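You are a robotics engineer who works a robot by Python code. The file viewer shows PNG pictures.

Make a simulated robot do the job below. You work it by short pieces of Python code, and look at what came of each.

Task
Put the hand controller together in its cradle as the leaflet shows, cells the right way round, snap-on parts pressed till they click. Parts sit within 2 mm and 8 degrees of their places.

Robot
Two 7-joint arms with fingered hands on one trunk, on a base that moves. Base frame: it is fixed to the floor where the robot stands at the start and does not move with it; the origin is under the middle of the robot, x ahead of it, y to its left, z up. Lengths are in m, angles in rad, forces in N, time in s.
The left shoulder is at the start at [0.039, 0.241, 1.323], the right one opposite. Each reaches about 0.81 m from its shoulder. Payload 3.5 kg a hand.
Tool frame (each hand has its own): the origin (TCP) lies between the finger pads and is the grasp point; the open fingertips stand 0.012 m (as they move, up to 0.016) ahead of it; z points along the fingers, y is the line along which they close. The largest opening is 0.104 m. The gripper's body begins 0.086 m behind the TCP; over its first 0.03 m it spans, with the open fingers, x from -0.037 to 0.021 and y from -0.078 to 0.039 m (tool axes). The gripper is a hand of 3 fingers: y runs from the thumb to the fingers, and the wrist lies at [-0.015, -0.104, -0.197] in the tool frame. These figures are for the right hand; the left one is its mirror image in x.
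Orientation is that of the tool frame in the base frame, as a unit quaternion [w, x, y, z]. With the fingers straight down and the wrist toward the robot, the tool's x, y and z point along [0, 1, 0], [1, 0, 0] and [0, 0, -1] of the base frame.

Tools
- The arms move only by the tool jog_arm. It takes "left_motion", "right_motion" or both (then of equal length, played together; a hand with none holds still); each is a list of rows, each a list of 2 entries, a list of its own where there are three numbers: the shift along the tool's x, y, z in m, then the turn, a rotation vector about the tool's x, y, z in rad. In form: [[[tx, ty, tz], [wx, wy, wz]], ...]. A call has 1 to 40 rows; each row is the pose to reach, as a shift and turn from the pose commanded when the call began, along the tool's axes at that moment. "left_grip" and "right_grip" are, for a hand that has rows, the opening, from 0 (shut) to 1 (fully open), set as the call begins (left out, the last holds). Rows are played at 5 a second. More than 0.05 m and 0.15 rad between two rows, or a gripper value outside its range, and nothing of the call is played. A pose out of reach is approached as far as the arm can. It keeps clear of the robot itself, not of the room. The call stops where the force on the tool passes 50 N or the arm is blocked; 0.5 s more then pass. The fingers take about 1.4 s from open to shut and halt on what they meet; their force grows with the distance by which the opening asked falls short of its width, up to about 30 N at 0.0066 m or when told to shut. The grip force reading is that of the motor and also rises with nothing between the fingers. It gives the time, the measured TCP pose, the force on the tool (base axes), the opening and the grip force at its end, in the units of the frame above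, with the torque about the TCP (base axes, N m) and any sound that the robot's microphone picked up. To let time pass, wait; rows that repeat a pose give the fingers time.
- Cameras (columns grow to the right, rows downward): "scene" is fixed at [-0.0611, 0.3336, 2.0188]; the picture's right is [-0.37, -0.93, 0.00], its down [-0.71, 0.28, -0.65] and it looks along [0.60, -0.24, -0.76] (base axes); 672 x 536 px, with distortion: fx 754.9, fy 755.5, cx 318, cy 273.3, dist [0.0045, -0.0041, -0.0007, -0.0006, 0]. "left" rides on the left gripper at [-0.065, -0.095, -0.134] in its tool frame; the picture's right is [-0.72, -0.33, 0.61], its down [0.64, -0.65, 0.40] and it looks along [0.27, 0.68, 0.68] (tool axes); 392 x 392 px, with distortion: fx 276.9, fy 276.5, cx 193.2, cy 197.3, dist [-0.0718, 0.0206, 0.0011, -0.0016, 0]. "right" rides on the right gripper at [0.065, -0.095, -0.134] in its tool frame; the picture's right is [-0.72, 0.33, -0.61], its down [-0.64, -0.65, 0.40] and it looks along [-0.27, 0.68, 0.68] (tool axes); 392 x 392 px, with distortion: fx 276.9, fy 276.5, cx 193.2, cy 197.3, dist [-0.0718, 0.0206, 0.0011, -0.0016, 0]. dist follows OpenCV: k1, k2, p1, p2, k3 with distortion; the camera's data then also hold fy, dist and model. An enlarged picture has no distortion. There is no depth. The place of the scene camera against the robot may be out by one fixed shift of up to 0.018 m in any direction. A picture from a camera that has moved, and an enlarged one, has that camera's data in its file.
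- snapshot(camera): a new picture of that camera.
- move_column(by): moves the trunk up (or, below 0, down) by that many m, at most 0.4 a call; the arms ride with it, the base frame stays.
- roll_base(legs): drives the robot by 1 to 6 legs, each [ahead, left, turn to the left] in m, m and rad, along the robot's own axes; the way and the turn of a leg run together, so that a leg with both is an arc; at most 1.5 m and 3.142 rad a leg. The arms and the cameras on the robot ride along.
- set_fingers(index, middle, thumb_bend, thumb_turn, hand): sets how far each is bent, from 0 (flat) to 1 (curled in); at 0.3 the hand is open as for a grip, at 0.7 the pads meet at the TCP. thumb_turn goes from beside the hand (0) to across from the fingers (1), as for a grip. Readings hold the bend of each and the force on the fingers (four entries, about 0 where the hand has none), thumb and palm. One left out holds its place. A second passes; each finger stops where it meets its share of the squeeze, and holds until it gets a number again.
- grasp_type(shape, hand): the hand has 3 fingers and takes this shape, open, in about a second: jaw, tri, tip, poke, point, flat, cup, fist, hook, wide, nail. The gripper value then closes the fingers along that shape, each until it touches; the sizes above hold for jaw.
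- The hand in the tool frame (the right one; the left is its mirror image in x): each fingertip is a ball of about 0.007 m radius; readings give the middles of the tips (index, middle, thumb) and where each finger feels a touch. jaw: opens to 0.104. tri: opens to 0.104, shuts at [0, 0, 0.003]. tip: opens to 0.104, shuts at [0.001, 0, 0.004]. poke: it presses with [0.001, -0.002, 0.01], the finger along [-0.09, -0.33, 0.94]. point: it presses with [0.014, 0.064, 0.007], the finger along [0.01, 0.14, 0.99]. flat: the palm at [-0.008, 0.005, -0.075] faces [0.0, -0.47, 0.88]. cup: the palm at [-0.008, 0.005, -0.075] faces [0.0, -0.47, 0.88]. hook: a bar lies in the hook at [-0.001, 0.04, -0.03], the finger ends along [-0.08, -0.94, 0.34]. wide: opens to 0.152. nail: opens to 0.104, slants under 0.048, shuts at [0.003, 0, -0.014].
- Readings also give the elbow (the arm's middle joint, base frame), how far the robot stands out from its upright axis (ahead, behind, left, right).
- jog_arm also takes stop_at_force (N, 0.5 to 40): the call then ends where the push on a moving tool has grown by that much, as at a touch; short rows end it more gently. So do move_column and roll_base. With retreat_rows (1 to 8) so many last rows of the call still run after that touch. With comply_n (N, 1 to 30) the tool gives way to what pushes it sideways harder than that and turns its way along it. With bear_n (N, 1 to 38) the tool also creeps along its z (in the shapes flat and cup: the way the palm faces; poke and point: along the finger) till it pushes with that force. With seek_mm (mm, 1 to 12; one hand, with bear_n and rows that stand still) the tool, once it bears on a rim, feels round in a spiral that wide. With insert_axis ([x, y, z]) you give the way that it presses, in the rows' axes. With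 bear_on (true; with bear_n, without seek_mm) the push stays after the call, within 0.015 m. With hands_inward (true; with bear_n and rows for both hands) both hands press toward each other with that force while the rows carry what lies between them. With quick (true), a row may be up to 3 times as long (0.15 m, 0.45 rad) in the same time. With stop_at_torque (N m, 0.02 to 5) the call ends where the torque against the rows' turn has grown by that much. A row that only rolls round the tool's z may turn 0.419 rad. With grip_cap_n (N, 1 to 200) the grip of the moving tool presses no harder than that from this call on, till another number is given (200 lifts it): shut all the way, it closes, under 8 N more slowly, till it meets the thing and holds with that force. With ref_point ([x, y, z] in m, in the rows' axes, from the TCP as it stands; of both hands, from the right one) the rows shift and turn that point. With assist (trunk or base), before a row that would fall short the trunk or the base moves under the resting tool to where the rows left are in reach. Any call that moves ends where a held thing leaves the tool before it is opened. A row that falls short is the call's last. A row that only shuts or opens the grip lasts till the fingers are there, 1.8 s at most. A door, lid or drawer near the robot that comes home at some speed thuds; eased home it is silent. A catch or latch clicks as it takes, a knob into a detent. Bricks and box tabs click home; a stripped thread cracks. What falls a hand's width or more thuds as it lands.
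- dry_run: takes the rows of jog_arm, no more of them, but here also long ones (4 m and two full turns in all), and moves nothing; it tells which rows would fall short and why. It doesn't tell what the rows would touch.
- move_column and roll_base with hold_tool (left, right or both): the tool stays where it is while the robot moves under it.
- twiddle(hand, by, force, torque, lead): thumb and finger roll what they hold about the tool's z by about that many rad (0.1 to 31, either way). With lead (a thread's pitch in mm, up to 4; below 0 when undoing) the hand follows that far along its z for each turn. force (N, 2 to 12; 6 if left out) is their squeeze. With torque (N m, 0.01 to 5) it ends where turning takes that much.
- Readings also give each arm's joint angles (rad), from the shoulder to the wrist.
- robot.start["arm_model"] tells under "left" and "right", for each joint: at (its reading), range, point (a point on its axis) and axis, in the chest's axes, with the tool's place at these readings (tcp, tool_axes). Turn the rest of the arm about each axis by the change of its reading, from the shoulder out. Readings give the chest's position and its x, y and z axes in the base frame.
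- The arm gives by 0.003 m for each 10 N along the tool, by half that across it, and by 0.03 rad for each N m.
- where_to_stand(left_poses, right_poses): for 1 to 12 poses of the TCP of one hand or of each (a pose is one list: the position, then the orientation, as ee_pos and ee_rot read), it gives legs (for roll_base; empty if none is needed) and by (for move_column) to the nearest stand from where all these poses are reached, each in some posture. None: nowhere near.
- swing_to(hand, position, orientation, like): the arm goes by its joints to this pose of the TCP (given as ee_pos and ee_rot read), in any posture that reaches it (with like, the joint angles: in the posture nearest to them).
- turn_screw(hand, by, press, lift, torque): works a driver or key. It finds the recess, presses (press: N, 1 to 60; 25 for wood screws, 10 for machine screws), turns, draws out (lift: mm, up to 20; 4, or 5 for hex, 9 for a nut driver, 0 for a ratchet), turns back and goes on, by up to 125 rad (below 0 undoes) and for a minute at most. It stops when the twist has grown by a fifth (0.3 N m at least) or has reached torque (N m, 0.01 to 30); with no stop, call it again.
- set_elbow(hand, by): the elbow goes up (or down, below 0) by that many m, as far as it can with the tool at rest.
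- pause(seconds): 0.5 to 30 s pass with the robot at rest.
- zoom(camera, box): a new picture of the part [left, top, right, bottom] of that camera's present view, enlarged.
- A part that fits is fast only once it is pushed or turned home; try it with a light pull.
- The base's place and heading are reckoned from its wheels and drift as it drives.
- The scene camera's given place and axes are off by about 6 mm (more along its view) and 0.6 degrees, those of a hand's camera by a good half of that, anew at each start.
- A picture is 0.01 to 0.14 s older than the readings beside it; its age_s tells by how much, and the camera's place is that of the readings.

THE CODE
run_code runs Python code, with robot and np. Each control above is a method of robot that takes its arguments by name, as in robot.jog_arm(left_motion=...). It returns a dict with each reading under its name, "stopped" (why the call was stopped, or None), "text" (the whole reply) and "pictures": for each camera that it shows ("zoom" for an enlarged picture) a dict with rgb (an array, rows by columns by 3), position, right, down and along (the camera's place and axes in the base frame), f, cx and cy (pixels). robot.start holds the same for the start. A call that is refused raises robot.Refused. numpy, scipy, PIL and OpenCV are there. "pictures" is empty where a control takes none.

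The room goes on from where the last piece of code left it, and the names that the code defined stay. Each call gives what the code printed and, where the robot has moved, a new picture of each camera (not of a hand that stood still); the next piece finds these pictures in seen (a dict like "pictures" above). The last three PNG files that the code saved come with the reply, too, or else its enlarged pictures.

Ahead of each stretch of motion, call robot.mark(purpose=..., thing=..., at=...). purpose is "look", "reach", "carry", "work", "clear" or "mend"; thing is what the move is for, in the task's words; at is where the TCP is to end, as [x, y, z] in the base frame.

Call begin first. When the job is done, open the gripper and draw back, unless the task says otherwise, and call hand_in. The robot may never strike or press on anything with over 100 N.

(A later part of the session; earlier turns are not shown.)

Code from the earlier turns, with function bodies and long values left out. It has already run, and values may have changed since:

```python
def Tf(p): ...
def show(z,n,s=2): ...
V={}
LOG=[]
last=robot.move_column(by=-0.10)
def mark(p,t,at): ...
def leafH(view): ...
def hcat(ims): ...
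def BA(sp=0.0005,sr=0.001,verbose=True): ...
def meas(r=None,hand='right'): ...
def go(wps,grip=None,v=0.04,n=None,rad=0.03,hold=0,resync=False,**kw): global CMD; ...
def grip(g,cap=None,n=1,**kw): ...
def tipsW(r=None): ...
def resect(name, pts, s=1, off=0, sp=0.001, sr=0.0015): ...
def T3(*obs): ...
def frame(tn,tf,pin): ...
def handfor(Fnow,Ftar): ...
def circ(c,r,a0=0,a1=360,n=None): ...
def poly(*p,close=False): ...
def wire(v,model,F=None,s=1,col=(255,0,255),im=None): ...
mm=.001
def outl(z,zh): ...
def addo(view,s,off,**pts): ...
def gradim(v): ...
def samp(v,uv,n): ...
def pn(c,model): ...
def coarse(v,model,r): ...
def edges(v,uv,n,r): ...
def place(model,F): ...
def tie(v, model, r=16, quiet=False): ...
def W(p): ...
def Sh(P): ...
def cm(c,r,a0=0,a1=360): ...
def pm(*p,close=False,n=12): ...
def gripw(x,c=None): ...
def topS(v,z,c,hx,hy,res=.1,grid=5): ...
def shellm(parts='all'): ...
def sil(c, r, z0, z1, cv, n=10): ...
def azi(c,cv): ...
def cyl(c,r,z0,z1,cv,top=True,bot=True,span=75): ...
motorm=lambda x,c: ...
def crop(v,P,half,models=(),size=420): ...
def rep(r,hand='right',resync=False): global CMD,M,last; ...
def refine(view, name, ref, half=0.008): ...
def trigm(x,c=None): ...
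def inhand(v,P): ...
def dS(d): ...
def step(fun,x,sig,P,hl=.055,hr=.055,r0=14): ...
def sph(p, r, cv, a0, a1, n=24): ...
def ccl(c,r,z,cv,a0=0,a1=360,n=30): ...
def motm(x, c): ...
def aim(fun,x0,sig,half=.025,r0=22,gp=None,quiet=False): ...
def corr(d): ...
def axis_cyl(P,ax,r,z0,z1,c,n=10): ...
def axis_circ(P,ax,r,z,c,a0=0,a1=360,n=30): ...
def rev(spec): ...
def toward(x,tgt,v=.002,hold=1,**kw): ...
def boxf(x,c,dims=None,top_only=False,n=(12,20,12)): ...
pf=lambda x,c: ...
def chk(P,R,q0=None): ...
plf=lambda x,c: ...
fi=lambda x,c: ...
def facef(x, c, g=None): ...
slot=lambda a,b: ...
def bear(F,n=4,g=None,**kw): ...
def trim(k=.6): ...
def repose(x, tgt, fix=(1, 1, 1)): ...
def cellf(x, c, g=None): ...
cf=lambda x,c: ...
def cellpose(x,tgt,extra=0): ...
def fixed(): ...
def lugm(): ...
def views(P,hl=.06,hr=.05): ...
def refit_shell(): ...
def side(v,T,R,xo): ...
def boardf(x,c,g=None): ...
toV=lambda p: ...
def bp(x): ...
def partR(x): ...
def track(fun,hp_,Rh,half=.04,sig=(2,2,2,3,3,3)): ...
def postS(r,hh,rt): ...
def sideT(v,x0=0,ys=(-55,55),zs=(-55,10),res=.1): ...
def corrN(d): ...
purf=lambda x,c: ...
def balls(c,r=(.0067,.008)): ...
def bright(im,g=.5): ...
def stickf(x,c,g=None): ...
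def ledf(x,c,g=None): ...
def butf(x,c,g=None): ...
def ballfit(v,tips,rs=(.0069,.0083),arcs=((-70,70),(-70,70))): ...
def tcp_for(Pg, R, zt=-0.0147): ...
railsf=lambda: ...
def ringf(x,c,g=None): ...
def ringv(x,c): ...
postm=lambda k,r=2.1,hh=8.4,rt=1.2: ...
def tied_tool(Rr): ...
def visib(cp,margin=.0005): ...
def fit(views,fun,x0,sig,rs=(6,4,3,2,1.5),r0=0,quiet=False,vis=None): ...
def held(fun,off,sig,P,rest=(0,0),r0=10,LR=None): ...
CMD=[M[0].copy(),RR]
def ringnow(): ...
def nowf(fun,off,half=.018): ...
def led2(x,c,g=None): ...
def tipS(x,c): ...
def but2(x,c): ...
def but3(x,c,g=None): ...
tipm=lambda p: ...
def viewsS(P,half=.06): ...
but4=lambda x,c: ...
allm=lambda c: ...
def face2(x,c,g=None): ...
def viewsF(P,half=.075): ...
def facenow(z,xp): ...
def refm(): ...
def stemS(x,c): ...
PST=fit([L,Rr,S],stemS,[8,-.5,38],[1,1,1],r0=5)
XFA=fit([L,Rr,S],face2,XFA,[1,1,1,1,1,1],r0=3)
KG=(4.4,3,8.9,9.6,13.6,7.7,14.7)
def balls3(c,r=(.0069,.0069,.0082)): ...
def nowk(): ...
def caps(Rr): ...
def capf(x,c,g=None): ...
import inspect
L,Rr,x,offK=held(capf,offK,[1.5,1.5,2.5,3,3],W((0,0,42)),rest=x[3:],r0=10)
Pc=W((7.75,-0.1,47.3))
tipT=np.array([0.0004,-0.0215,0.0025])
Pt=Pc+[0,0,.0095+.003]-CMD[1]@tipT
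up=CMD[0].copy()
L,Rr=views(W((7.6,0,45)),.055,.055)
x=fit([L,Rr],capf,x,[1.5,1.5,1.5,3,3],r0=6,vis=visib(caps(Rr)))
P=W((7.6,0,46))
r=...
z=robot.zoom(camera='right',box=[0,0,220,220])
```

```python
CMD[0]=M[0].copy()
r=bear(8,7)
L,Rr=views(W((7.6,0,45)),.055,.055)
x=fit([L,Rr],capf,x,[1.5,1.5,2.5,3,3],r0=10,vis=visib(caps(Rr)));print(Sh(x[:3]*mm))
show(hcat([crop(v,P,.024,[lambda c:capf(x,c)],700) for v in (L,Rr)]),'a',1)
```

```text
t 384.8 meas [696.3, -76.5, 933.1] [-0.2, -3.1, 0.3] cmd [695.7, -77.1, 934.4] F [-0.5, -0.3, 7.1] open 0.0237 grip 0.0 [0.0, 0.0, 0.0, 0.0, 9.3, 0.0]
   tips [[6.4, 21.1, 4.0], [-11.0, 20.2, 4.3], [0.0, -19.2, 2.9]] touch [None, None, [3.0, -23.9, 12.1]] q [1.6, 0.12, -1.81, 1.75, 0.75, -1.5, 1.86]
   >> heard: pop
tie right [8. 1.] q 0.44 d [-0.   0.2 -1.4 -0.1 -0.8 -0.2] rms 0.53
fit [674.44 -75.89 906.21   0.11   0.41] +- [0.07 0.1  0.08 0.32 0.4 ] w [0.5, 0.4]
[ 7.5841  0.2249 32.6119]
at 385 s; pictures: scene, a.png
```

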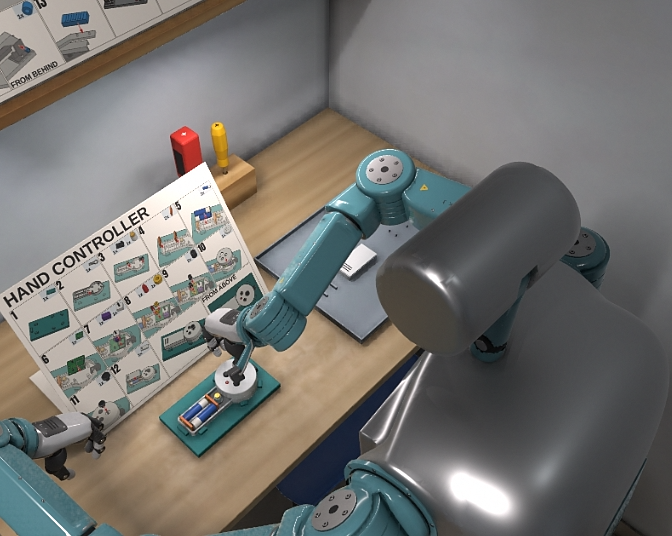

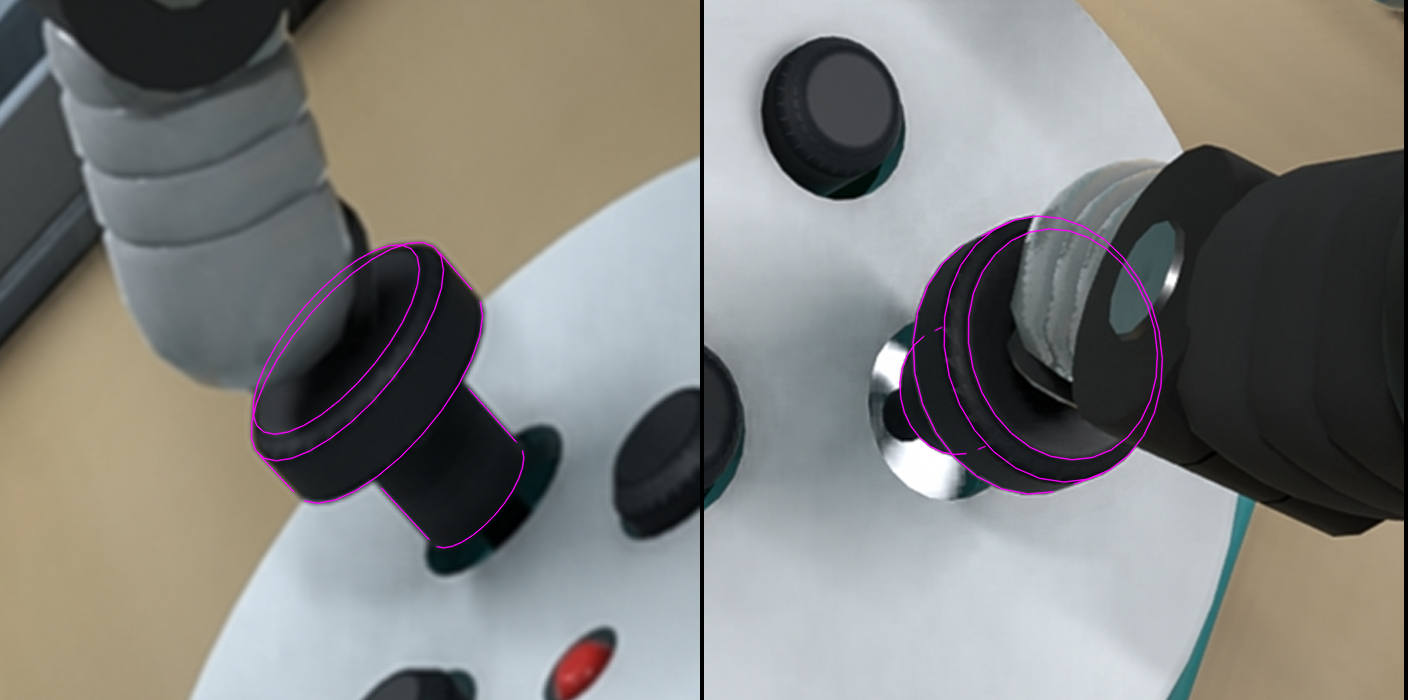

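```python
for i,r in enumerate(LOG):
    h=[l for l in r['text'].split('\n') if 'heard' in l]
    if h:
        P_,R_,_=meas(r,'right')
        print(i,r['t'],h,Sh(P_).round(1),np.round(Tf(r.get('right_mean force',r['right_wrist_force'])),1),r['right_grasp_force'])
print(last['text'])
print(XFA)
```

```text
111 207.1 ['heard: snap'] [ 12.1 -12.8  32.8] [-0.  -0.1  0.9] 0.0
121 224.7 ['heard: snap'] [10.4 10.2 32.4] [-0.  -0.2  2.5] 4.5
195 355.4 ['heard: snap'] [ 1.9  7.3 38.3] [-0.4 -0.7  4.3] 6.6
210 381.4 ['heard: snap'] [ 6.9  7.1 50.4] [-0.  -0.2  0.4] 0.1
212 384.8 ['heard: pop'] [ 8.3 22.  59.5] [-0.5 -0.3  7.1] 0.0
t: 384.8
left_ee_pos: [0.564, 0.488, 0.9341]
left_ee_rot: [0.0, 0.967, 0.256, 0.002]
left_wrist_force: [0.2, -0.9, -0.8]
left_mean force: [-0.02, -0.16, 0.01]
left_wrist_torque: [-0.01, 0.04, 0.01]
left_opening: 0.0324
left_grasp_force: 0.1
left_shape: jaw
left_bend: [0.58, 0.58, 0.57, 1.0]
left_finger forces: [0.0, 0.1, 0.0, 0.0, 0.0, 0.0]
left_fingertips: [[-0.0063, 0.0219, 0.0044], [0.011, 0.0236, 0.0032], [-0.0003, -0.024, 0.0023]]
left_joint angles: [0.937, 0.567, -0.284, 1.141, 1.295, -1.822, -1.386]
left_elbow: [0.2952, 0.4363, 1.0655]
right_ee_pos: [0.6654, 0.2187, 0.933]
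right_ee_rot: [0.012, 0.542, 0.84, 0.024]
right_wrist_force: [0.3, 0.3, 9.2]
right_mean force: [-0.32, -0.44, 7.1]
right_wrist_torque: [-0.04, 0.16, 0.01]
right_opening: 0.0237
right_grasp_force: 0.0
right_shape: jaw
right_bend: [0.6, 0.6, 0.61, 1.0]
right_finger forces: [0.0, 0.0, 0.0, 0.0, 9.3, 0.0]
right_fingertips: [[0.0064, 0.0211, 0.004], [-0.011, 0.0202, 0.0043], [0.0, -0.0192, 0.0029]]
right_touch: [-, -, [0.003, -0.0239, 0.0121]]
right_joint angles: [1.6, 0.124, -1.812, 1.754, 0.752, -1.503, 1.857]
right_elbow: [0.6962, -0.0836, 1.1894]
right joints allow a turn about the tool's z of: [1.571, -1.222]
trunk travel left (down, up): [-0.319, 0.435]
robot x, y, heading: [0.2611, -0.0408, 0.519]
stands out: [0.582, 0.24, 0.473, 0.308]
chest position: [0.2942, -0.0232, 1.2254]
chest axes: [[0.8636, 0.4917, -0.1117], [-0.4948, 0.869, 0.0001], [0.0971, 0.0552, 0.9937]]
heard: pop
[673.959  -67.5458 904.9178  -0.7985   0.1353  -0.0591]
at 385 s; pictures: none, as the robot has not moved
```

```python
print(CMD[0],M[0])
CMD[0]=M[0].copy()+[0,0,-.002]
go([(CMD[0]+[0,0,.002],CMD[1]),(CMD[0]+[0,0,.0055],CMD[1])],v=.001,rad=.0005,hold=1)
L,Rr=views(W((7.6,0,45)),.055,.055)
x=fit([L,Rr],capf,x,[1.5,1.5,2.5,3,3],r0=10,vis=visib(caps(Rr)));print(Sh(x[:3]*mm))
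xf=fit([L,Rr],face2,XFA,[1,1,1,2,2,2],r0=6,vis=visib(caps(Rr)));print(Sh(xf[:3]*mm),xf-XFA)
show(hcat([crop(v,P,.04,[lambda c:capf(x,c),lambda c:face2(XFA,c)],700) for v in (L,Rr)]),'a',1)
```

```text
[ 0.6963 -0.0765  0.9307] [ 0.6963 -0.0765  0.9331]
t 386.7 meas [695.9, -76.2, 933.6] [-0.2, -3.2, 0.1] cmd [696.3, -76.5, 936.6] F [0.2, -1.3, -0.2] open 0.0256 grip 0.1 [0.0, 0.1, 0.0, 0.1, 0.1, 0.0]
   tips [[6.4, 21.1, 4.0], [-11.0, 20.2, 4.3], [-0.4, -21.3, 3.1]] touch [] q [1.6, 0.12, -1.81, 1.76, 0.75, -1.51, 1.86]
tie right [-2.  4.] q 0.43 d [ 1.7 -0.3 -0.2 -0.6 -1.7  0.1] rms 0.52
fit [674.4  -75.74 906.35   0.51  -0.81] +- [0.07 0.1  0.08 0.35 0.43] w [0.47, 0.36]
[ 7.433   0.1851 32.7467]
fit [674.   -67.57 904.93  -0.79   0.26  -0.12] +- [0.03 0.03 0.04 0.11 0.09 0.08] w [0.68, 0.51]
[-0.7391 -0.1774 31.3322] [ 0.0403 -0.0275  0.0145  0.0055  0.1217 -0.0631]
at 387 s; pictures: scene, a.png
```

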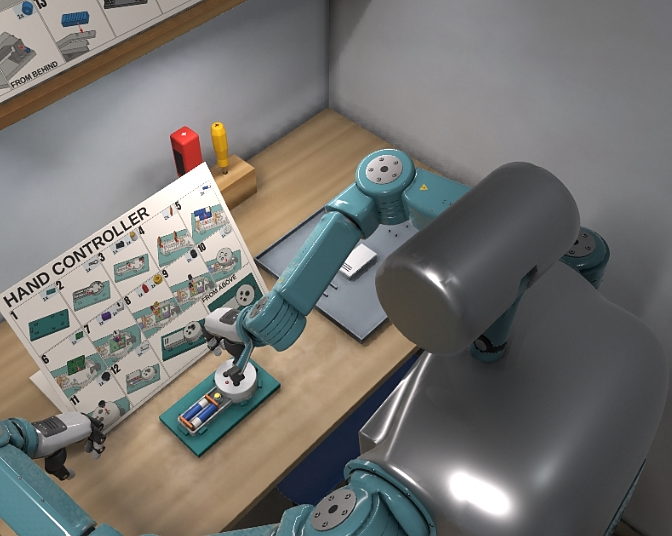

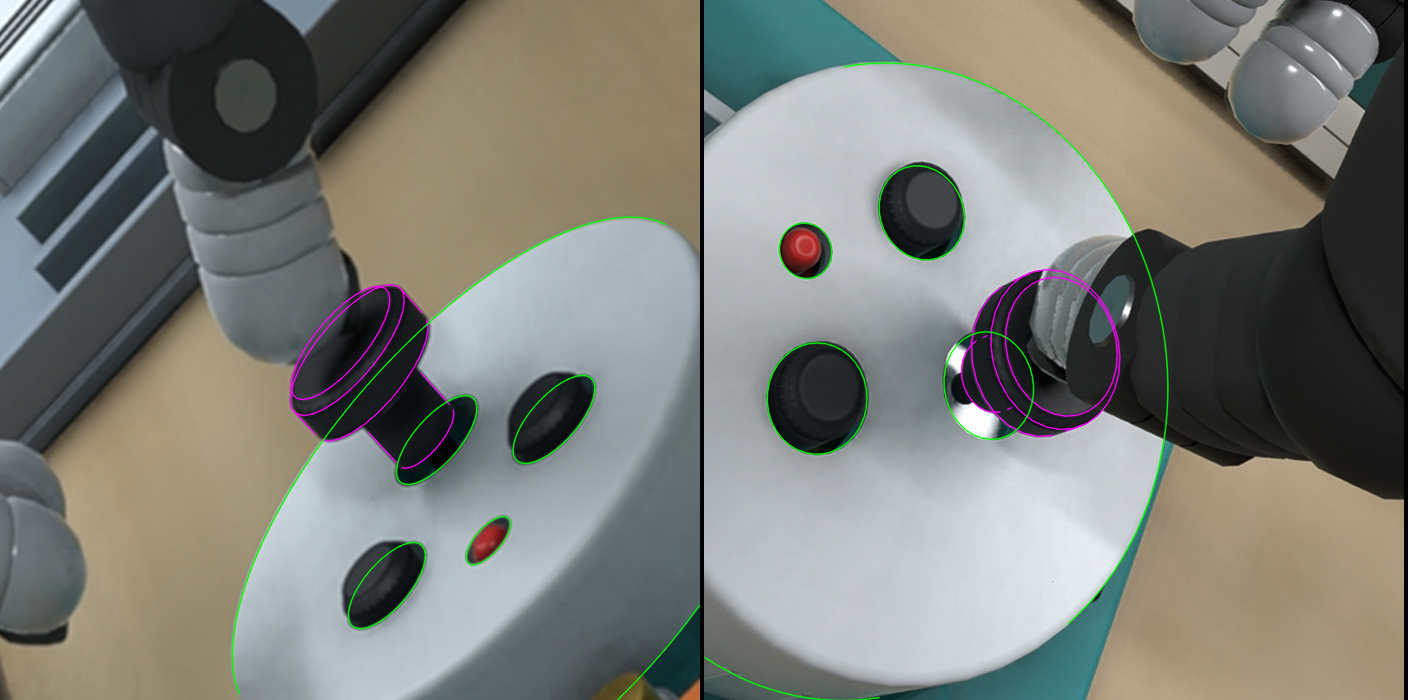

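```python
offK=np.array([-.0014,-.0007,.0155])
Pg=x[:3]*mm-CMD[1]@offK
print(Pg)
mark('reach','thumb cap',Pg)
a=CMD[0]+[-.003,0,.002];b=Pg+[0.001,0,.017];
go([(a,CMD[1]),(b,CMD[1]),(Pg+[0,0,.002],CMD[1])],grip=0.28,v=.007,rad=.003,hold=1)
L,Rr=views(W((7.6,0,45)),.055,.055)
x=fit([L,Rr],capf,x,[1.5,1.5,2.5,3,3],r0=6,vis=visib(caps(Rr)));print(Sh(x[:3]*mm))
T,R=tied_tool(Rr);print('in hand',(R.T@(x[:3]*mm-T)*1000).round(2))
show(hcat([crop(v,P,.03,[lambda c:capf(x,c)],700) for v in (L,Rr)]),'a',1)
```

```text
[ 0.6742 -0.0743  0.9219]
t 388.6 meas [673.7, -73.8, 922.2] [-0.2, -3.2, 0.1] cmd [674.2, -74.3, 923.9] F [-0.6, -0.5, 0.1] open 0.028 grip 0.1 [0.0, 0.0, 0.0, 0.1, 0.0, 0.1]
   tips [[6.1, 21.8, 4.0], [-10.6, 21.6, 3.9], [-0.1, -22.9, 3.1]] touch [] q [1.57, 0.1, -1.82, 1.81, 0.72, -1.56, 1.92]
tie right [ 1. -1.] q 0.41 d [ 0.2 -0.2 -1.1 -0.5 -0.6 -0.6] rms 0.49
fit [674.49 -75.87 906.27  -0.07  -0.3 ] +- [0.07 0.09 0.06 0.31 0.34] w [0.66, 0.43]
[ 7.5567  0.2654 32.6651]
in hand [-1.99 -0.49 15.16]
at 389 s; pictures: scene, right, a.png
```

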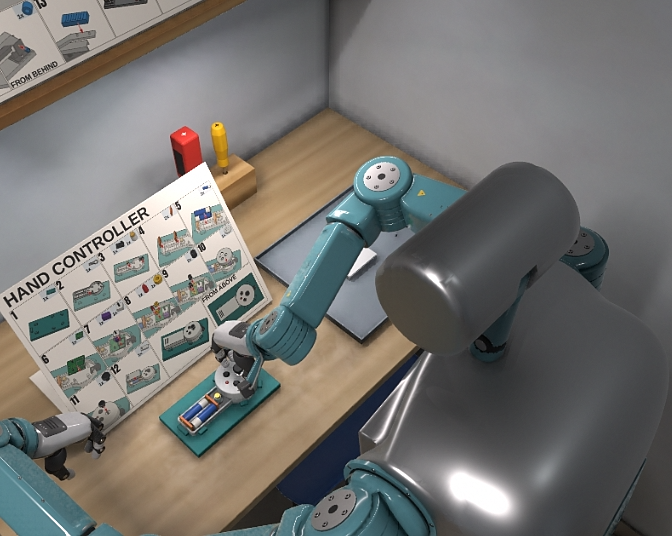

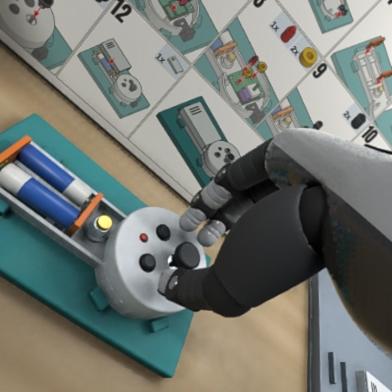

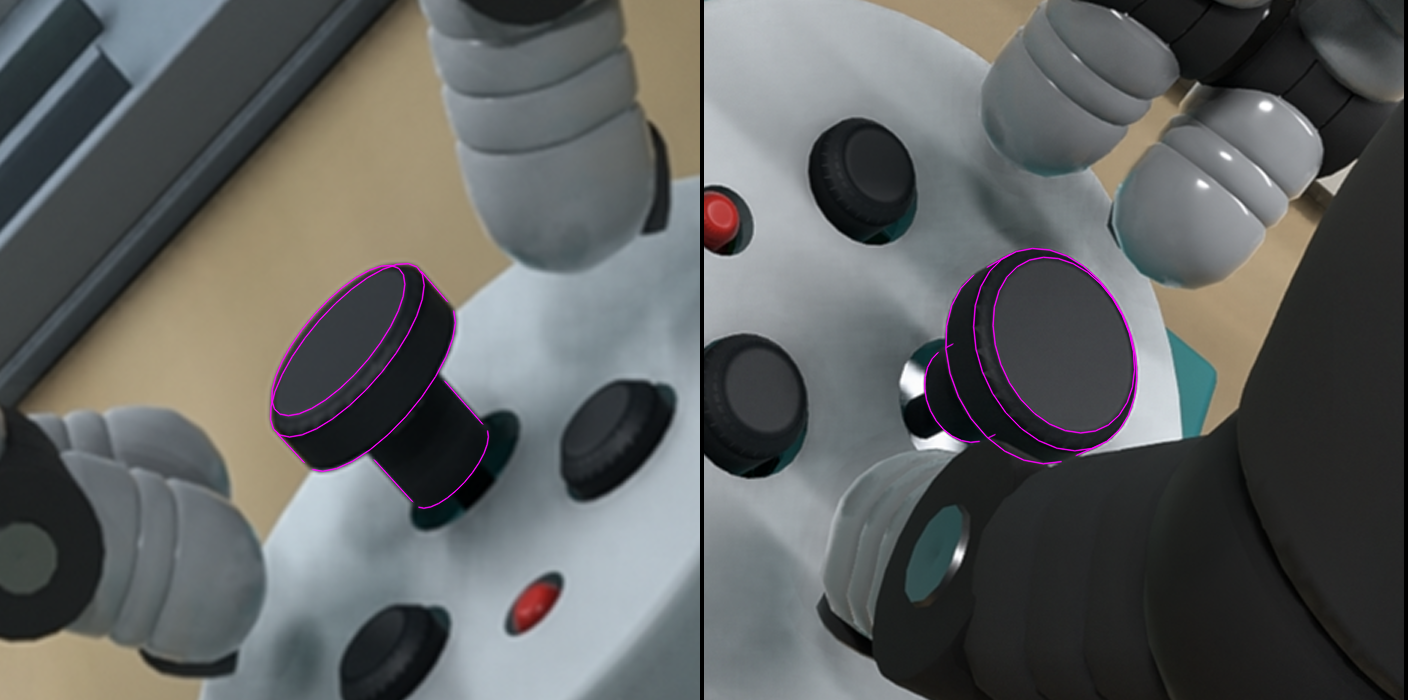

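```python
mark('work','thumb cap',CMD[0]+[0,0,.004])
go([(CMD[0],CMD[1])],grip=0,n=2,hold=3,grip_cap_n=6)
z0=M[0][2]
go([(CMD[0]+[0,0,.004],CMD[1])],n=5,hold=1,stop_at_force=2.0)
print('rise',(M[0][2]-z0)*1000,last['stopped'])
L,Rr,x,offK=held(capf,offK,[1.5,1.5,3,3,3],W((0,0,42)),rest=x[3:],r0=14)
show(hcat([crop(v,P,.03,[lambda c:capf(x,c),lambda c:stemS(PST,c)],700) for v in (L,Rr)]),'a',1)
```

```text
t 390.4 meas [673.8, -73.9, 922.1] [-0.2, -3.2, 0.1] cmd [674.2, -74.3, 923.9] F [0.2, 0.1, 0.0] open 0.0103 grip 4.1 [2.0, 3.2, 0.0, 0.0, 4.4, 0.1]
   tips [[5.5, 7.9, 2.9], [-10.4, 11.6, 5.2], [0.0, -14.2, 2.8]] touch [[1.6, 5.6, 3.3], [-7.4, 7.9, 3.7], [-0.2, -8.7, 2.9]] q [1.57, 0.1, -1.82, 1.81, 0.72, -1.56, 1.92]
t 391.9 meas [673.6, -73.6, 925.8] [-0.1, -3.2, 0.1] cmd [674.2, -74.3, 927.9] F [-0.4, -0.5, -0.9] open 0.0102 grip 4.3 [1.8, 3.3, 0.1, 0.0, 4.2, 0.1]
   tips [[6.3, 8.7, 4.4], [-10.4, 11.6, 5.2], [0.0, -14.2, 2.8]] touch [[2.3, 6.5, 4.0], [-7.9, 6.4, 4.3], [-0.8, -9.2, 2.8]] q [1.57, 0.11, -1.82, 1.81, 0.72, -1.56, 1.91]
rise 3.64327679084564 None
tie right [ 3. -5.] q 0.45 d [ 0.4 -0.9 -1.4  1.9 -1.1 -2.8] rms 0.57
fit [673.42 -74.84 909.35  -0.84  -0.16] +- [0.1  0.12 0.1  0.93 0.47] w [0.28, 0.09]
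  in shell [ 6.53 -0.8  35.75] in hand [-0.85 -1.18 14.63]
at 392 s; pictures: scene, right, a.png
```

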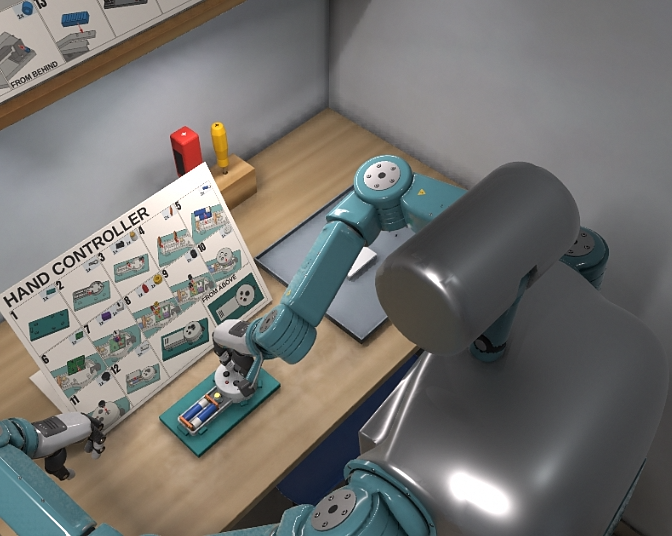

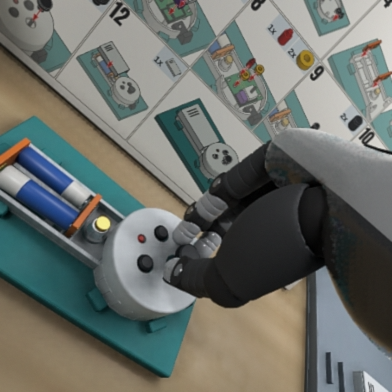

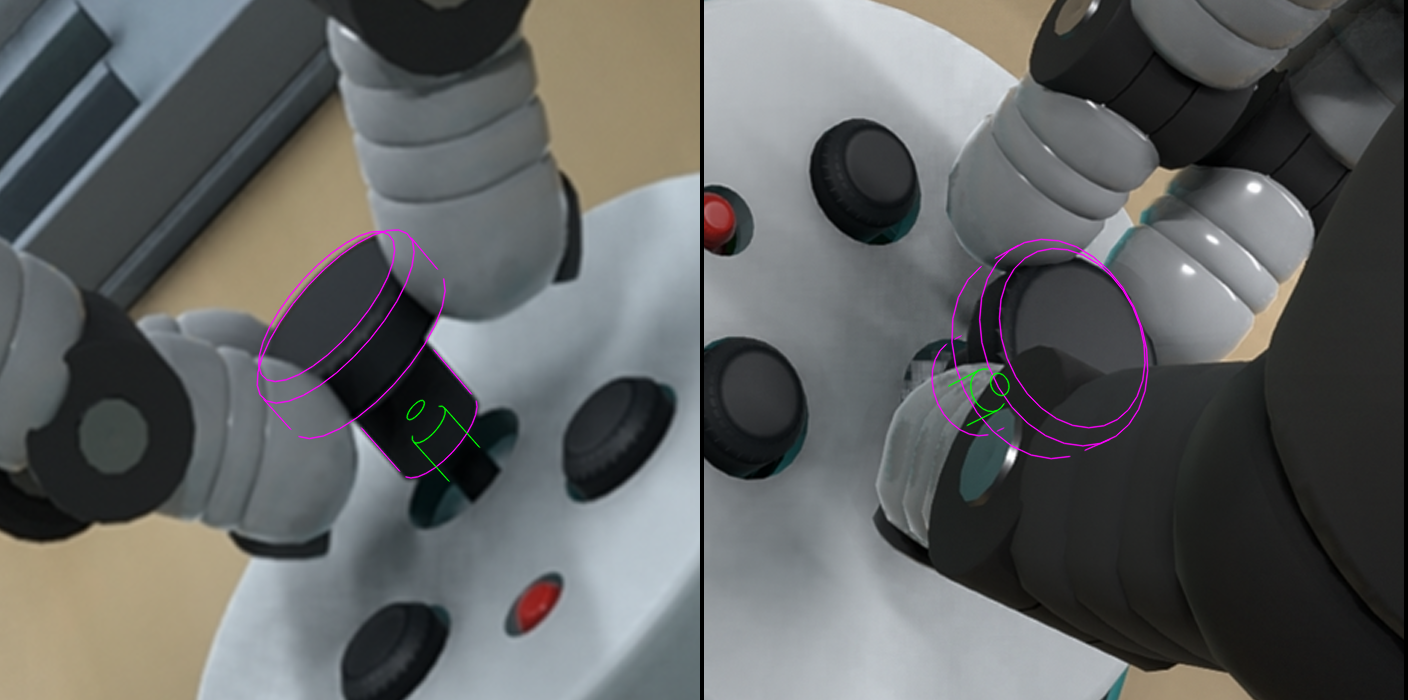

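```python
Lp,Rp=L,Rr
Ph=W((7.6,0,33))
z=views(Ph,.022,.022)
xf=fit([Lp,Rp],face2,XFA,[1,1,1,2,2,2],r0=6,vis=visib(caps(Rp)));print(Sh(xf[:3]*mm),xf-XFA)
show(hcat([bright(crop(v,Ph,.012,[],700),2.0) for v in z]),'a',1)
show(hcat([crop(v,Ph,.045,[lambda c:face2(XFA,c)],700) for v in (Lp,Rp)]),'b',1)
print([k for k in V.keys()] if 'V' in globals() else None)
```

```text
tie right [ 4. -5.] q 0.33 d [ 0.6 -0.8 -1.4 -0.   0.8 -0.7] rms 0.56
fit [673.94 -67.52 905.09  -0.86   0.39  -0.47] +- [0.03 0.03 0.04 0.13 0.1  0.11] w [0.6, 0.46]
[-0.7969 -0.2395 31.494 ] [-0.0221  0.03    0.1762 -0.0642  0.2539 -0.4062]
['R0', 'L0', 'R1', 'L1', 'R2', 'L2', 'A', 'B', 'C', 'D', 'SL', 'R3', 'L3', 'S3', 'L3b', 'R4', 'R5', 'R6', 'R7', 'L7', 'S7', 'L8', 'R8', 'L9', 'R9', 'L10', 'R10', 'R10b', 'S10', 'L11', 'R11', 'S11', 'R12', 'L12', 'R12b', 'R13', 'L13', 'R14', 'R15', 'R16', 'S16', 'R17', 'S20', 'L20', 'R20', 'R21', 'R22', 'R23']
at 392 s; pictures: a.png, b.png
```

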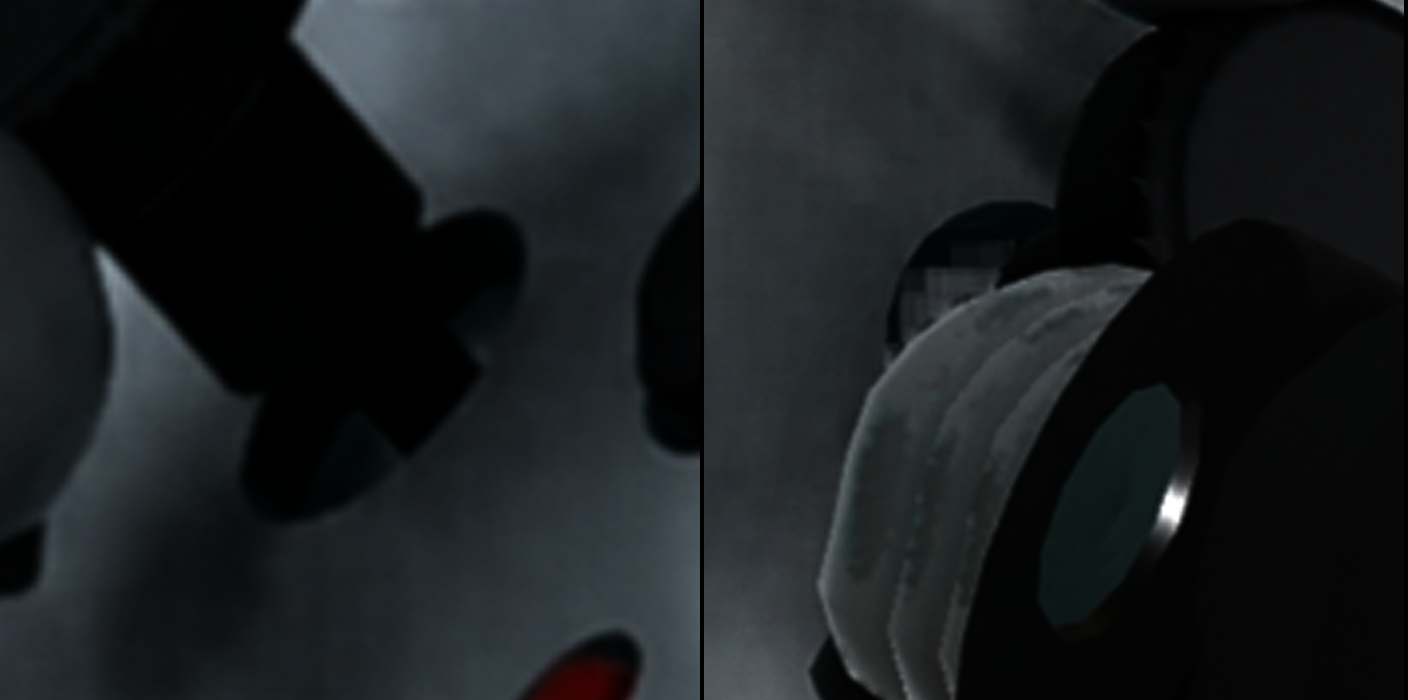

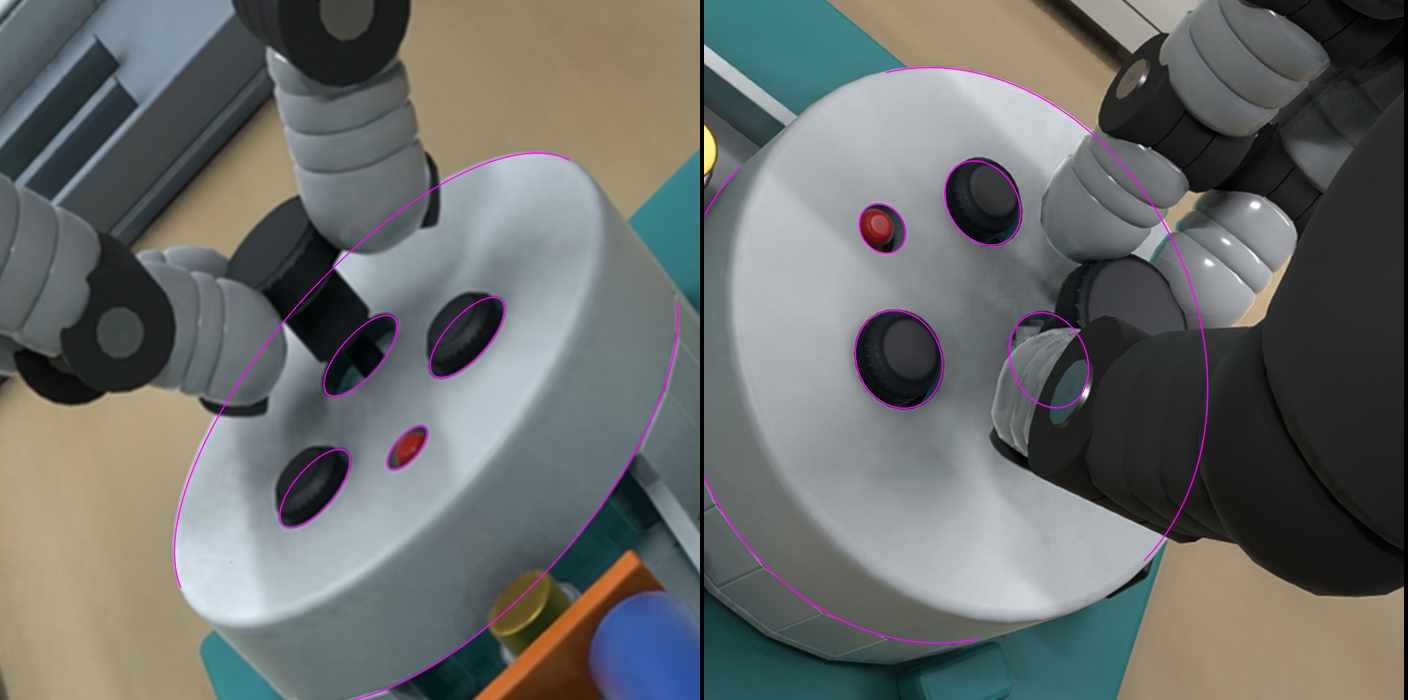

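```python
show(hcat([bright(crop(v,Ph,.012,[],700),.5) for v in z]),'a',1)
names=[k for k,v in globals().items() if callable(v) and hasattr(v,'__code__') and not k.startswith('_')]
print(names)
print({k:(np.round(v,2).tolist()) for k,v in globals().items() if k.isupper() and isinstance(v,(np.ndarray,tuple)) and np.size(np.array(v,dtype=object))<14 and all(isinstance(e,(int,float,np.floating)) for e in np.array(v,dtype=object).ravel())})
```

```text
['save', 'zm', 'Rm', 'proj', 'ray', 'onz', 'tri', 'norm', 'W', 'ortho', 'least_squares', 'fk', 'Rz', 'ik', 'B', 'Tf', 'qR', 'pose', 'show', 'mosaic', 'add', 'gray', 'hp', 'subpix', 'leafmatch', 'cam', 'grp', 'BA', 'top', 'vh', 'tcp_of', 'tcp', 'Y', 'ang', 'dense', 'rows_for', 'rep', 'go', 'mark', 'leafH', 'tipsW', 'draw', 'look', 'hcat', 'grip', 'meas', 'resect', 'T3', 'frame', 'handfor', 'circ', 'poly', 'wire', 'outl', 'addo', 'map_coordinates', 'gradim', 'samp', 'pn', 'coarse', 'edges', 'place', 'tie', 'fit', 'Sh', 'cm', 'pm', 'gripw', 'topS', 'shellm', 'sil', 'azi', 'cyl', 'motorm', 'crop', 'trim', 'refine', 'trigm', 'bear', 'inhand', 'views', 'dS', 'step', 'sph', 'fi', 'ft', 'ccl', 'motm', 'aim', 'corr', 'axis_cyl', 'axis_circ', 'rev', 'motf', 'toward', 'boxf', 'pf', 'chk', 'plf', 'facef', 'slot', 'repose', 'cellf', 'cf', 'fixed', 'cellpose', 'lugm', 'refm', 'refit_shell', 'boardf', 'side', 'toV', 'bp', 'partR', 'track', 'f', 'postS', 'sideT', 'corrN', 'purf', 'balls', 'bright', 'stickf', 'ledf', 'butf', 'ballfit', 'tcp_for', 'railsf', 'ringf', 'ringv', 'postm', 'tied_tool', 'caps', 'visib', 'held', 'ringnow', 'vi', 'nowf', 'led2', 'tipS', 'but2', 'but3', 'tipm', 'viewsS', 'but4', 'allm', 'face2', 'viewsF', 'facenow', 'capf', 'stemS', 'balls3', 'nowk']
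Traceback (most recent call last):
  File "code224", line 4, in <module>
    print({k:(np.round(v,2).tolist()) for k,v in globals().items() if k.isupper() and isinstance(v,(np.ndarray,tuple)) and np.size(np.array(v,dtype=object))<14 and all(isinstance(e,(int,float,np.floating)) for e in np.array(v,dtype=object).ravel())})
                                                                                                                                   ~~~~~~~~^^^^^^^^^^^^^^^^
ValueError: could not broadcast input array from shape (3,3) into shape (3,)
at 392 s; pictures: a.png
```

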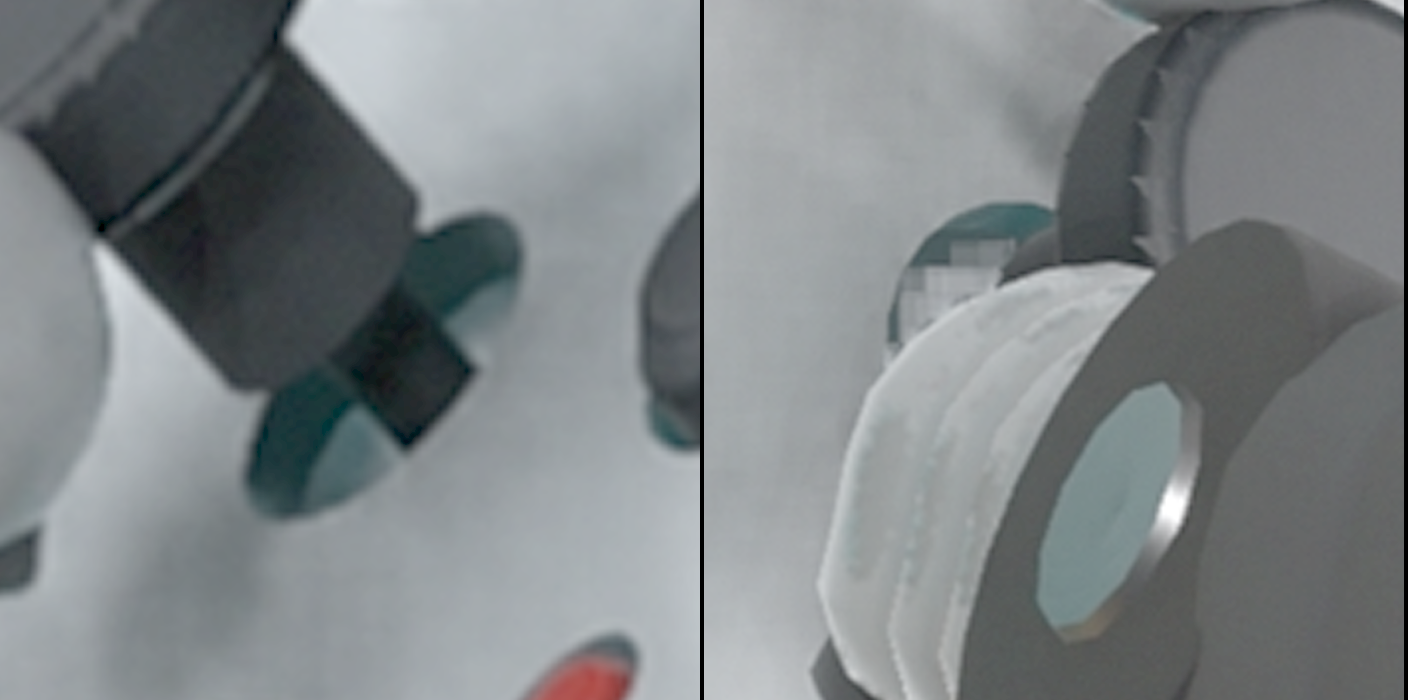

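```python
for k,v in list(globals().items()):
    if k[:1].isupper() or k.startswith('x'):
        try:
            a=np.array(v,float)
            if 0<a.size<14: print(k,np.round(a,3).tolist(),end='; ')
        except Exception: pass
print()
for i in range(106,126):
    r=LOG[i];P_,R_,_=meas(r,'right')
    print(i,r['t'],Sh(P_).round(1),np.round(Tf(r.get('right_mean force',r['right_wrist_force'])),1),r['right_grasp_force'],[l for l in r['text'].split('\n') if 'heard' in l])
```

```text
H 1750.0; Hm [[0.0, 0.0, -0.431], [-0.0, 0.0, 0.034], [0.0, 0.0, 1.0]]; x0 [674.304, -48.914, 897.875, 3.0, -8.0]; TH 0.428; R0 [[0.0, 1.0, 0.0], [1.0, 0.0, 0.0], [0.0, 0.0, -1.0]]; T [0.674, -0.074, 0.921]; P [0.674, -0.076, 0.92]; RT [[0.91, -0.415, 0.0], [0.415, 0.91, 0.0], [0.0, 0.0, 1.0]]; R [[0.004, 0.998, 0.057], [1.0, -0.004, 0.002], [0.003, 0.057, -0.998]]; Pc [0.674, -0.076, 0.921]; Rc [[0.0, 0.994, 0.113], [1.0, -0.0, 0.001], [0.001, 0.113, -0.994]]; Pf [0.788, -0.033, 1.0]; U [[-0.739, -0.15, -0.657], [0.114, -0.989, 0.098], [-0.664, -0.003, 0.748]]; Vt [[0.636, -0.77, 0.05], [0.743, 0.594, -0.309], [0.208, 0.233, 0.95]]; Z3 [[0.0, 0.0, 0.0], [0.0, 0.0, 0.0]]; RC [[-0.009, 1.0, 0.0], [-1.0, -0.009, -0.0], [-0.0, 0.0, 1.0]]; OC [0.674, -0.068, 0.874]; x [673.419, -74.843, 909.348, -0.843, -0.158]; ZF 0.865; xm [656.175, -324.244, 863.852, 877.005, 5.565, 881.123, 4.5]; xt [658.816, -78.124, 891.29, -1.468, -0.096, -1.092]; Rt [[-0.026, 0.987, -0.158], [1.0, 0.028, 0.011], [0.015, -0.158, -0.987]]; Pt [0.695, -0.076, 0.937]; P0 [0.676, -0.066, 0.904]; xi [1.237, 11.829, 4.077, 6.416]; xt_ [0.551, -13.002, 2.704, 7.92]; GC [0.001, -0.0]; xp1 [797.486, -590.565, 865.682, -0.02, 0.0, -0.0, 3.572, 29.598, 16.888]; xp2 [653.493, -576.141, 865.3, 0.772, -0.0, 0.0, 13.725, 7.255, 8.93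]; xf [673.937, -67.516, 905.094, -0.863, 0.389, -0.465]; x2 [657.342, -575.283, 865.341, 0.515, 0.0, 0.001]; Rn [[0.012, 1.0, 0.017], [1.0, -0.012, -0.005], [-0.005, 0.017, -1.0]]; XP1 [674.328, -10.503, 876.89, -1.034, -0.074, 1.089]; XP2 [674.099, 44.4, 877.139, 0.45, 0.206, -2.221]; xc1 [712.333, -556.463, 870.587, -0.57, 0.003, 7.099, 24.39, 10.303]; xc2 [653.742, -472.781, 873.991, -0.297, -0.01, 7.041, 24.423, 10.468]; CG [7.07, 24.4, 10.4]; XC1 [683.626, 18.854, 886.033, -0.115, 0.225]; xx [675.777, -67.597, 933.502, -0.344, 0.026, 0.658, 35.996, 15.703, 0.457]; Rg [[0.002, 1.0, 0.0], [1.0, -0.002, 0.0], [0.0, 0.0, -1.0]]; XC2 [664.389, 16.486, 886.015, 181.63, 0.594]; xb [673.216, -65.037, 890.281, -0.286, 0.064, -0.156]; BG [22.0, -21.4, 20.94, 2.35]; R0h [[-1.0, -0.027, 0.015], [-0.029, 0.987, -0.157], [-0.01, -0.158, -0.987]]; xs [674.527, -68.142, -89.537]; Pp [0.655, -0.573, 0.873]; Ps [0.711, -0.613, 0.873]; xp [654.719, -573.409, 865.3, -0.341, -0.0, -0.0, 13.826, 7.134, 8.894]; xst [711.367, -612.612, 865.3, 0.975, 0.0, -0.0]; PP [0.654, -0.576, 0.865]; GN [0.003, 0.0]; Tp [0.655, -0.578, 0.881]; TP [9.8, -15.4, 16.65]; Tq [0.672, -0.074, 0.934]; Pn [0.677, -0.079, 0.895]; xb2 [674.105, -65.723, 890.256, 0.482, 0.04, -0.04]; x9 [658.811, -78.214, 892.956, -0.941, -0.488, 0.628, 13.665, 7.36, 8.603]; Tt [0.645, -0.082, 0.894]; SG [15.6, 9.3, 1.92, 21.3]; Pl [0.613, -0.531, 0.865]; xl [612.721, -528.482, 865.3, -0.0, 0.0, 3.697, 10.101, 2.227, 15.312]; xl2 [612.371, -531.719, 865.3, 0.0, -0.0, 3.727, 9.902, 2.549, 15.078]; xu [653.917, -611.902, 865.3, 0.0, 0.0, 5.183, 11.0, 3.844, 12.938]; xu1 [613.806, -407.915, 865.3, 0.0, 0.0, 5.228, 11.0, 3.817, 13.032]; LG [3.72, 10.0, 2.4, 15.2]; BUG [5.2, 11.0, 3.7, 12.9]; RN [[0.0, 0.997, 0.078], [1.0, 0.0, 0.0],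 [0.0, 0.078, -0.997]]; PS [0.713, -0.614, 0.865]; Th [0.712, -0.497, 0.901]; TS [8.58, -0.4, 16.66]; RS [[0.035, 0.996, 0.078], [0.999, -0.035, -0.003], [0.0, 0.078, -0.997]]; XST [673.191, -76.184, 890.141, -1.407, -0.186, -0.406]; XPU [659.369, -78.337, 891.191, -1.265, -1.69, 0.214]; xr [656.135, -533.92, 865.2, -0.0, -0.0, 6.024, 2.675, 5.248]; P_ [0.696, -0.077, 0.933]; R_ [[0.003, 0.999, 0.054], [1.0, -0.003, 0.005], [0.005, 0.054, -0.999]]; RG [6.0, 2.62, 5.25]; PR [0.686, -0.186, 0.861]; RR [[0.0, 0.999, 0.035], [1.0, 0.0, 0.0], [0.0, 0.035, -0.999]]; TN [-9.3, -12.62, 21.95]; RNn [[-0.423, 0.906, 0.0], [0.906, 0.423, 0.0], [0.0, 0.0, -1.0]]; x1 [658.728, -366.709, 886.432, -2.752, 2.375]; XRN [661.625, -58.848, 890.343, 0.01, 0.474]; TF [-9.45, 12.8, 21.95]; RF [[-0.993, -0.122, -0.007], [-0.122, 0.991, 0.061], [0.0, 0.061, -0.998]]; Pg [0.674, -0.074, 0.922]; xv [686.316, -185.601, 860.646, 0.0, 0.0]; XRF [687.898, -58.957, 890.405, -0.435, 0.255]; PL [0.614, -0.531, 0.865]; T_ [0.676, -0.067, 0.93]; Rl [[0.927, 0.374, 0.02], [0.375, -0.926, -0.049], [0.0, 0.052, -0.999]]; TL [-19.216, 0.587, 16.65]; RLp [[0.0, 0.999, 0.052], [1.0, 0.0, 0.0], [0.0, 0.052, -0.999]]; xl3 [612.297, -531.704, 865.3, 0.0, 0.0, 3.743, 10.079, 2.493, 13.859, 1.822, 14.95, 5.5]; LG2 [3.743, 10.079, 2.493, 13.859, 1.822, 14.95, 5.5]; xm_ [687.13, -60.185, 901.365, 0.783, -0.374]; XLE [673.584, -48.068, 890.444, 0.423, 0.572]; PB [0.615, -0.408, 0.865]; Rb [[-0.951, 0.308, 0.019], [0.309, 0.949, 0.058], [0.0, 0.061, -0.998]]; BG3 [5.231, 11.184, 3.578, 12.659, 4.0]; XBN [660.695, -57.741, 895.363, -0.415, -0.859]; XBF [686.596, -58.072, 895.442, -0.134, -0.267]; FG [9.0, 6.25, -9.0, 13.0, 5.93, -19.0, 3.22, 35.4]; FH [35.996, 15.703, 0.457]; PFp [0.798, -0.53, 0.865]; RFp [[0.0, 1.0, 0.017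], [1.0, 0.0, 0.0], [0.0, 0.017, -1.0]]; GJ [-0.0, 0.001, 0.003]; Tg [0.712, -0.497, 0.88]; TFa [-0.95, -0.1, 31.0]; xs2 [674.181, -68.311, -89.701]; XFA [673.959, -67.546, 904.918, -0.799, 0.135, -0.059]; xk [712.061, -497.435, 865.2, -0.0, -0.0, 4.471, 3.0, 8.868, 9.594, 13.938, 8.66, 14.068]; KG [4.4, 3.0, 8.9, 9.6, 13.6, 7.7, 14.7]; PST [7.653, -0.739, 38.39]; PK [0.714, -0.499, 0.865]; RK [[0.0, 0.998, 0.056], [1.0, 0.0, 0.0], [0.0, 0.056, -0.998]]; GK [-0.002, 0.002, 0.004]; Ph [0.674, -0.076, 0.907]; 
106 199.6 [ 7.3 -8.9 33.8] [ 0.5  0.4 -0.2] 4.9 []
107 201.2 [10.5 -8.5 24.7] [ 0.1 -0.4  1.6] 4.8 []
108 202.8 [10.4 -8.5 24.6] [-0.   0.   0.2] 0.1 []
109 204.4 [17.8 -8.8 48.8] [-0.4  0.4 -0.5] 0.0 []
110 205.9 [ 10.3 -20.6  32.4] [ 0.5 -0.4  0.2] 0.1 []
111 207.1 [ 11.1 -20.4  30.1] [-0.  -0.1  0.9] 0.0 ['heard: snap']
112 208.3 [ 10.7 -20.3  29.7] [-0.2 -0.5  4.4] 0.1 []
113 211.9 [368.   25.   21.5] [0.5 0.6 0.5] 0.0 []
114 212.9 [368.9  24.6  13.6] [ 0.  -0.2  0.1] 0.0 []
115 214.8 [367.6  24.3  13.4] [ 0.1 -0.1 -0. ] 5.1 []
116 216.4 [367.6  24.4  29.4] [ 1.  -0.5  0.5] 4.5 []
117 220.6 [ 8.1  2.3 40.8] [ 1.1 -0.6 -0.3] 5.0 []
118 222.1 [ 8.9  1.3 32.4] [-0.3 -0.4  0.3] 4.8 []
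119 222.8 [ 9.7  1.9 32.5] [ 0.3  0.9 -1. ] 5.4 []
120 223.4 [ 9.2  2.5 31. ] [ 0.6 -0.1  0.5] 5.4 []
121 224.7 [ 9.4  2.6 29.7] [-0.  -0.2  2.5] 4.5 ['heard: snap']
122 227.0 [ 8.8  2.  30.7] [ 0.5 -0.1  4.4] 0.0 []
123 228.9 [22.4  1.7 53.6] [ 0.  -0.7  0. ] 0.0 []
124 231.4 [200.4 -11.2  16.3] [0.3 0.1 0.5] 0.0 []
125 232.5 [199.5 -12.    7.9] [-0.7 -0.7 -0.1] 0.0 []
at 392 s; pictures: none, as the robot has not moved
```

```python
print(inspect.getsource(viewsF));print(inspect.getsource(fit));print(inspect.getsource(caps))
L,Rr,S=viewsF(W((7.6,0,42)))
for st in [(8.8,-.5,35.2),(9.3,-.6,35.0)]:
    x1=fit([L,Rr],capf,np.r_[W(st)*1000,0,0],[1.5,1.5,1.5,4,4],r0=8,vis=visib(caps(Rr)));print(Sh(x1[:3]*mm))
show(hcat([bright(crop(v,P,.018,[lambda c:capf(x1,c)],600),.6) for v in (L,Rr,S)]),'a',1)
show(hcat([bright(crop(v,P,.018,[],600),.6) for v in (L,Rr,S)]),'b',1)
```

```text
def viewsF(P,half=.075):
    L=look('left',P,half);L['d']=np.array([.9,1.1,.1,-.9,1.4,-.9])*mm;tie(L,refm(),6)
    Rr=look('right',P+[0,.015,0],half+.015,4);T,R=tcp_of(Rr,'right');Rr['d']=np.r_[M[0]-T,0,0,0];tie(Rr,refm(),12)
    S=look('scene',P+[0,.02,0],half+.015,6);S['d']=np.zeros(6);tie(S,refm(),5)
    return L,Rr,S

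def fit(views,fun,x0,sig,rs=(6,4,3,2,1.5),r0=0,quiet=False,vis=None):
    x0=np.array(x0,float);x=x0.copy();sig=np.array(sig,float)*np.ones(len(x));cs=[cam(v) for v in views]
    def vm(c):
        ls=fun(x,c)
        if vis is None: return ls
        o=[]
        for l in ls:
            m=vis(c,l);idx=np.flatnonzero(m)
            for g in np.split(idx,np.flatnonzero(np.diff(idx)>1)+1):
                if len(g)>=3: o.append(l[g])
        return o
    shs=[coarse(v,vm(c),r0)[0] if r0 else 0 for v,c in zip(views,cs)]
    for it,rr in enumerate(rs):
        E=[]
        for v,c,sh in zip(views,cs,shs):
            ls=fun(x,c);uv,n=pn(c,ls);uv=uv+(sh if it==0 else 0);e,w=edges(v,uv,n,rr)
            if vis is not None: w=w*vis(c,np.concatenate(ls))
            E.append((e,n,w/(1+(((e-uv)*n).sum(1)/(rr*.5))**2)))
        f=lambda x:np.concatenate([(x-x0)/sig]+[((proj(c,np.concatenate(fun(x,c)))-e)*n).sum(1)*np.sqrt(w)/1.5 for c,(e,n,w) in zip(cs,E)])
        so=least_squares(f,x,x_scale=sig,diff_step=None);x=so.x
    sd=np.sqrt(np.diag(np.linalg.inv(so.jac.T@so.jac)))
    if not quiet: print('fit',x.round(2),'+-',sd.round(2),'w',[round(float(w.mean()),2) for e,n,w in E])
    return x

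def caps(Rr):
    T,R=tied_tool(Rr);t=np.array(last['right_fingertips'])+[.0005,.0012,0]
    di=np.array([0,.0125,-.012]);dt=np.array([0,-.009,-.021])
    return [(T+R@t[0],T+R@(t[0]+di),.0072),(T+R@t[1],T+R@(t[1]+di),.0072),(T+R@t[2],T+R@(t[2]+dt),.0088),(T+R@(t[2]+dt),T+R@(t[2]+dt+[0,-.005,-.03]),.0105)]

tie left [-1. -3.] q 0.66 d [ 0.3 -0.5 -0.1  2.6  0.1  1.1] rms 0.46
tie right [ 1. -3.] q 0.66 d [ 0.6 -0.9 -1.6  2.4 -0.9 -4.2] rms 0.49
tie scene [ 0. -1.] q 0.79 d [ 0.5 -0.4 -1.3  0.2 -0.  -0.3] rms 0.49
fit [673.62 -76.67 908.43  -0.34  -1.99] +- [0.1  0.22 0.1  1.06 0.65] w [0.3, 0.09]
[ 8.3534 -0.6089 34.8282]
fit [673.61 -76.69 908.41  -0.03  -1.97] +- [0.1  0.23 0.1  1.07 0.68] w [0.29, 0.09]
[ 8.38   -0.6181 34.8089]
at 392 s; pictures: a.png, b.png
```

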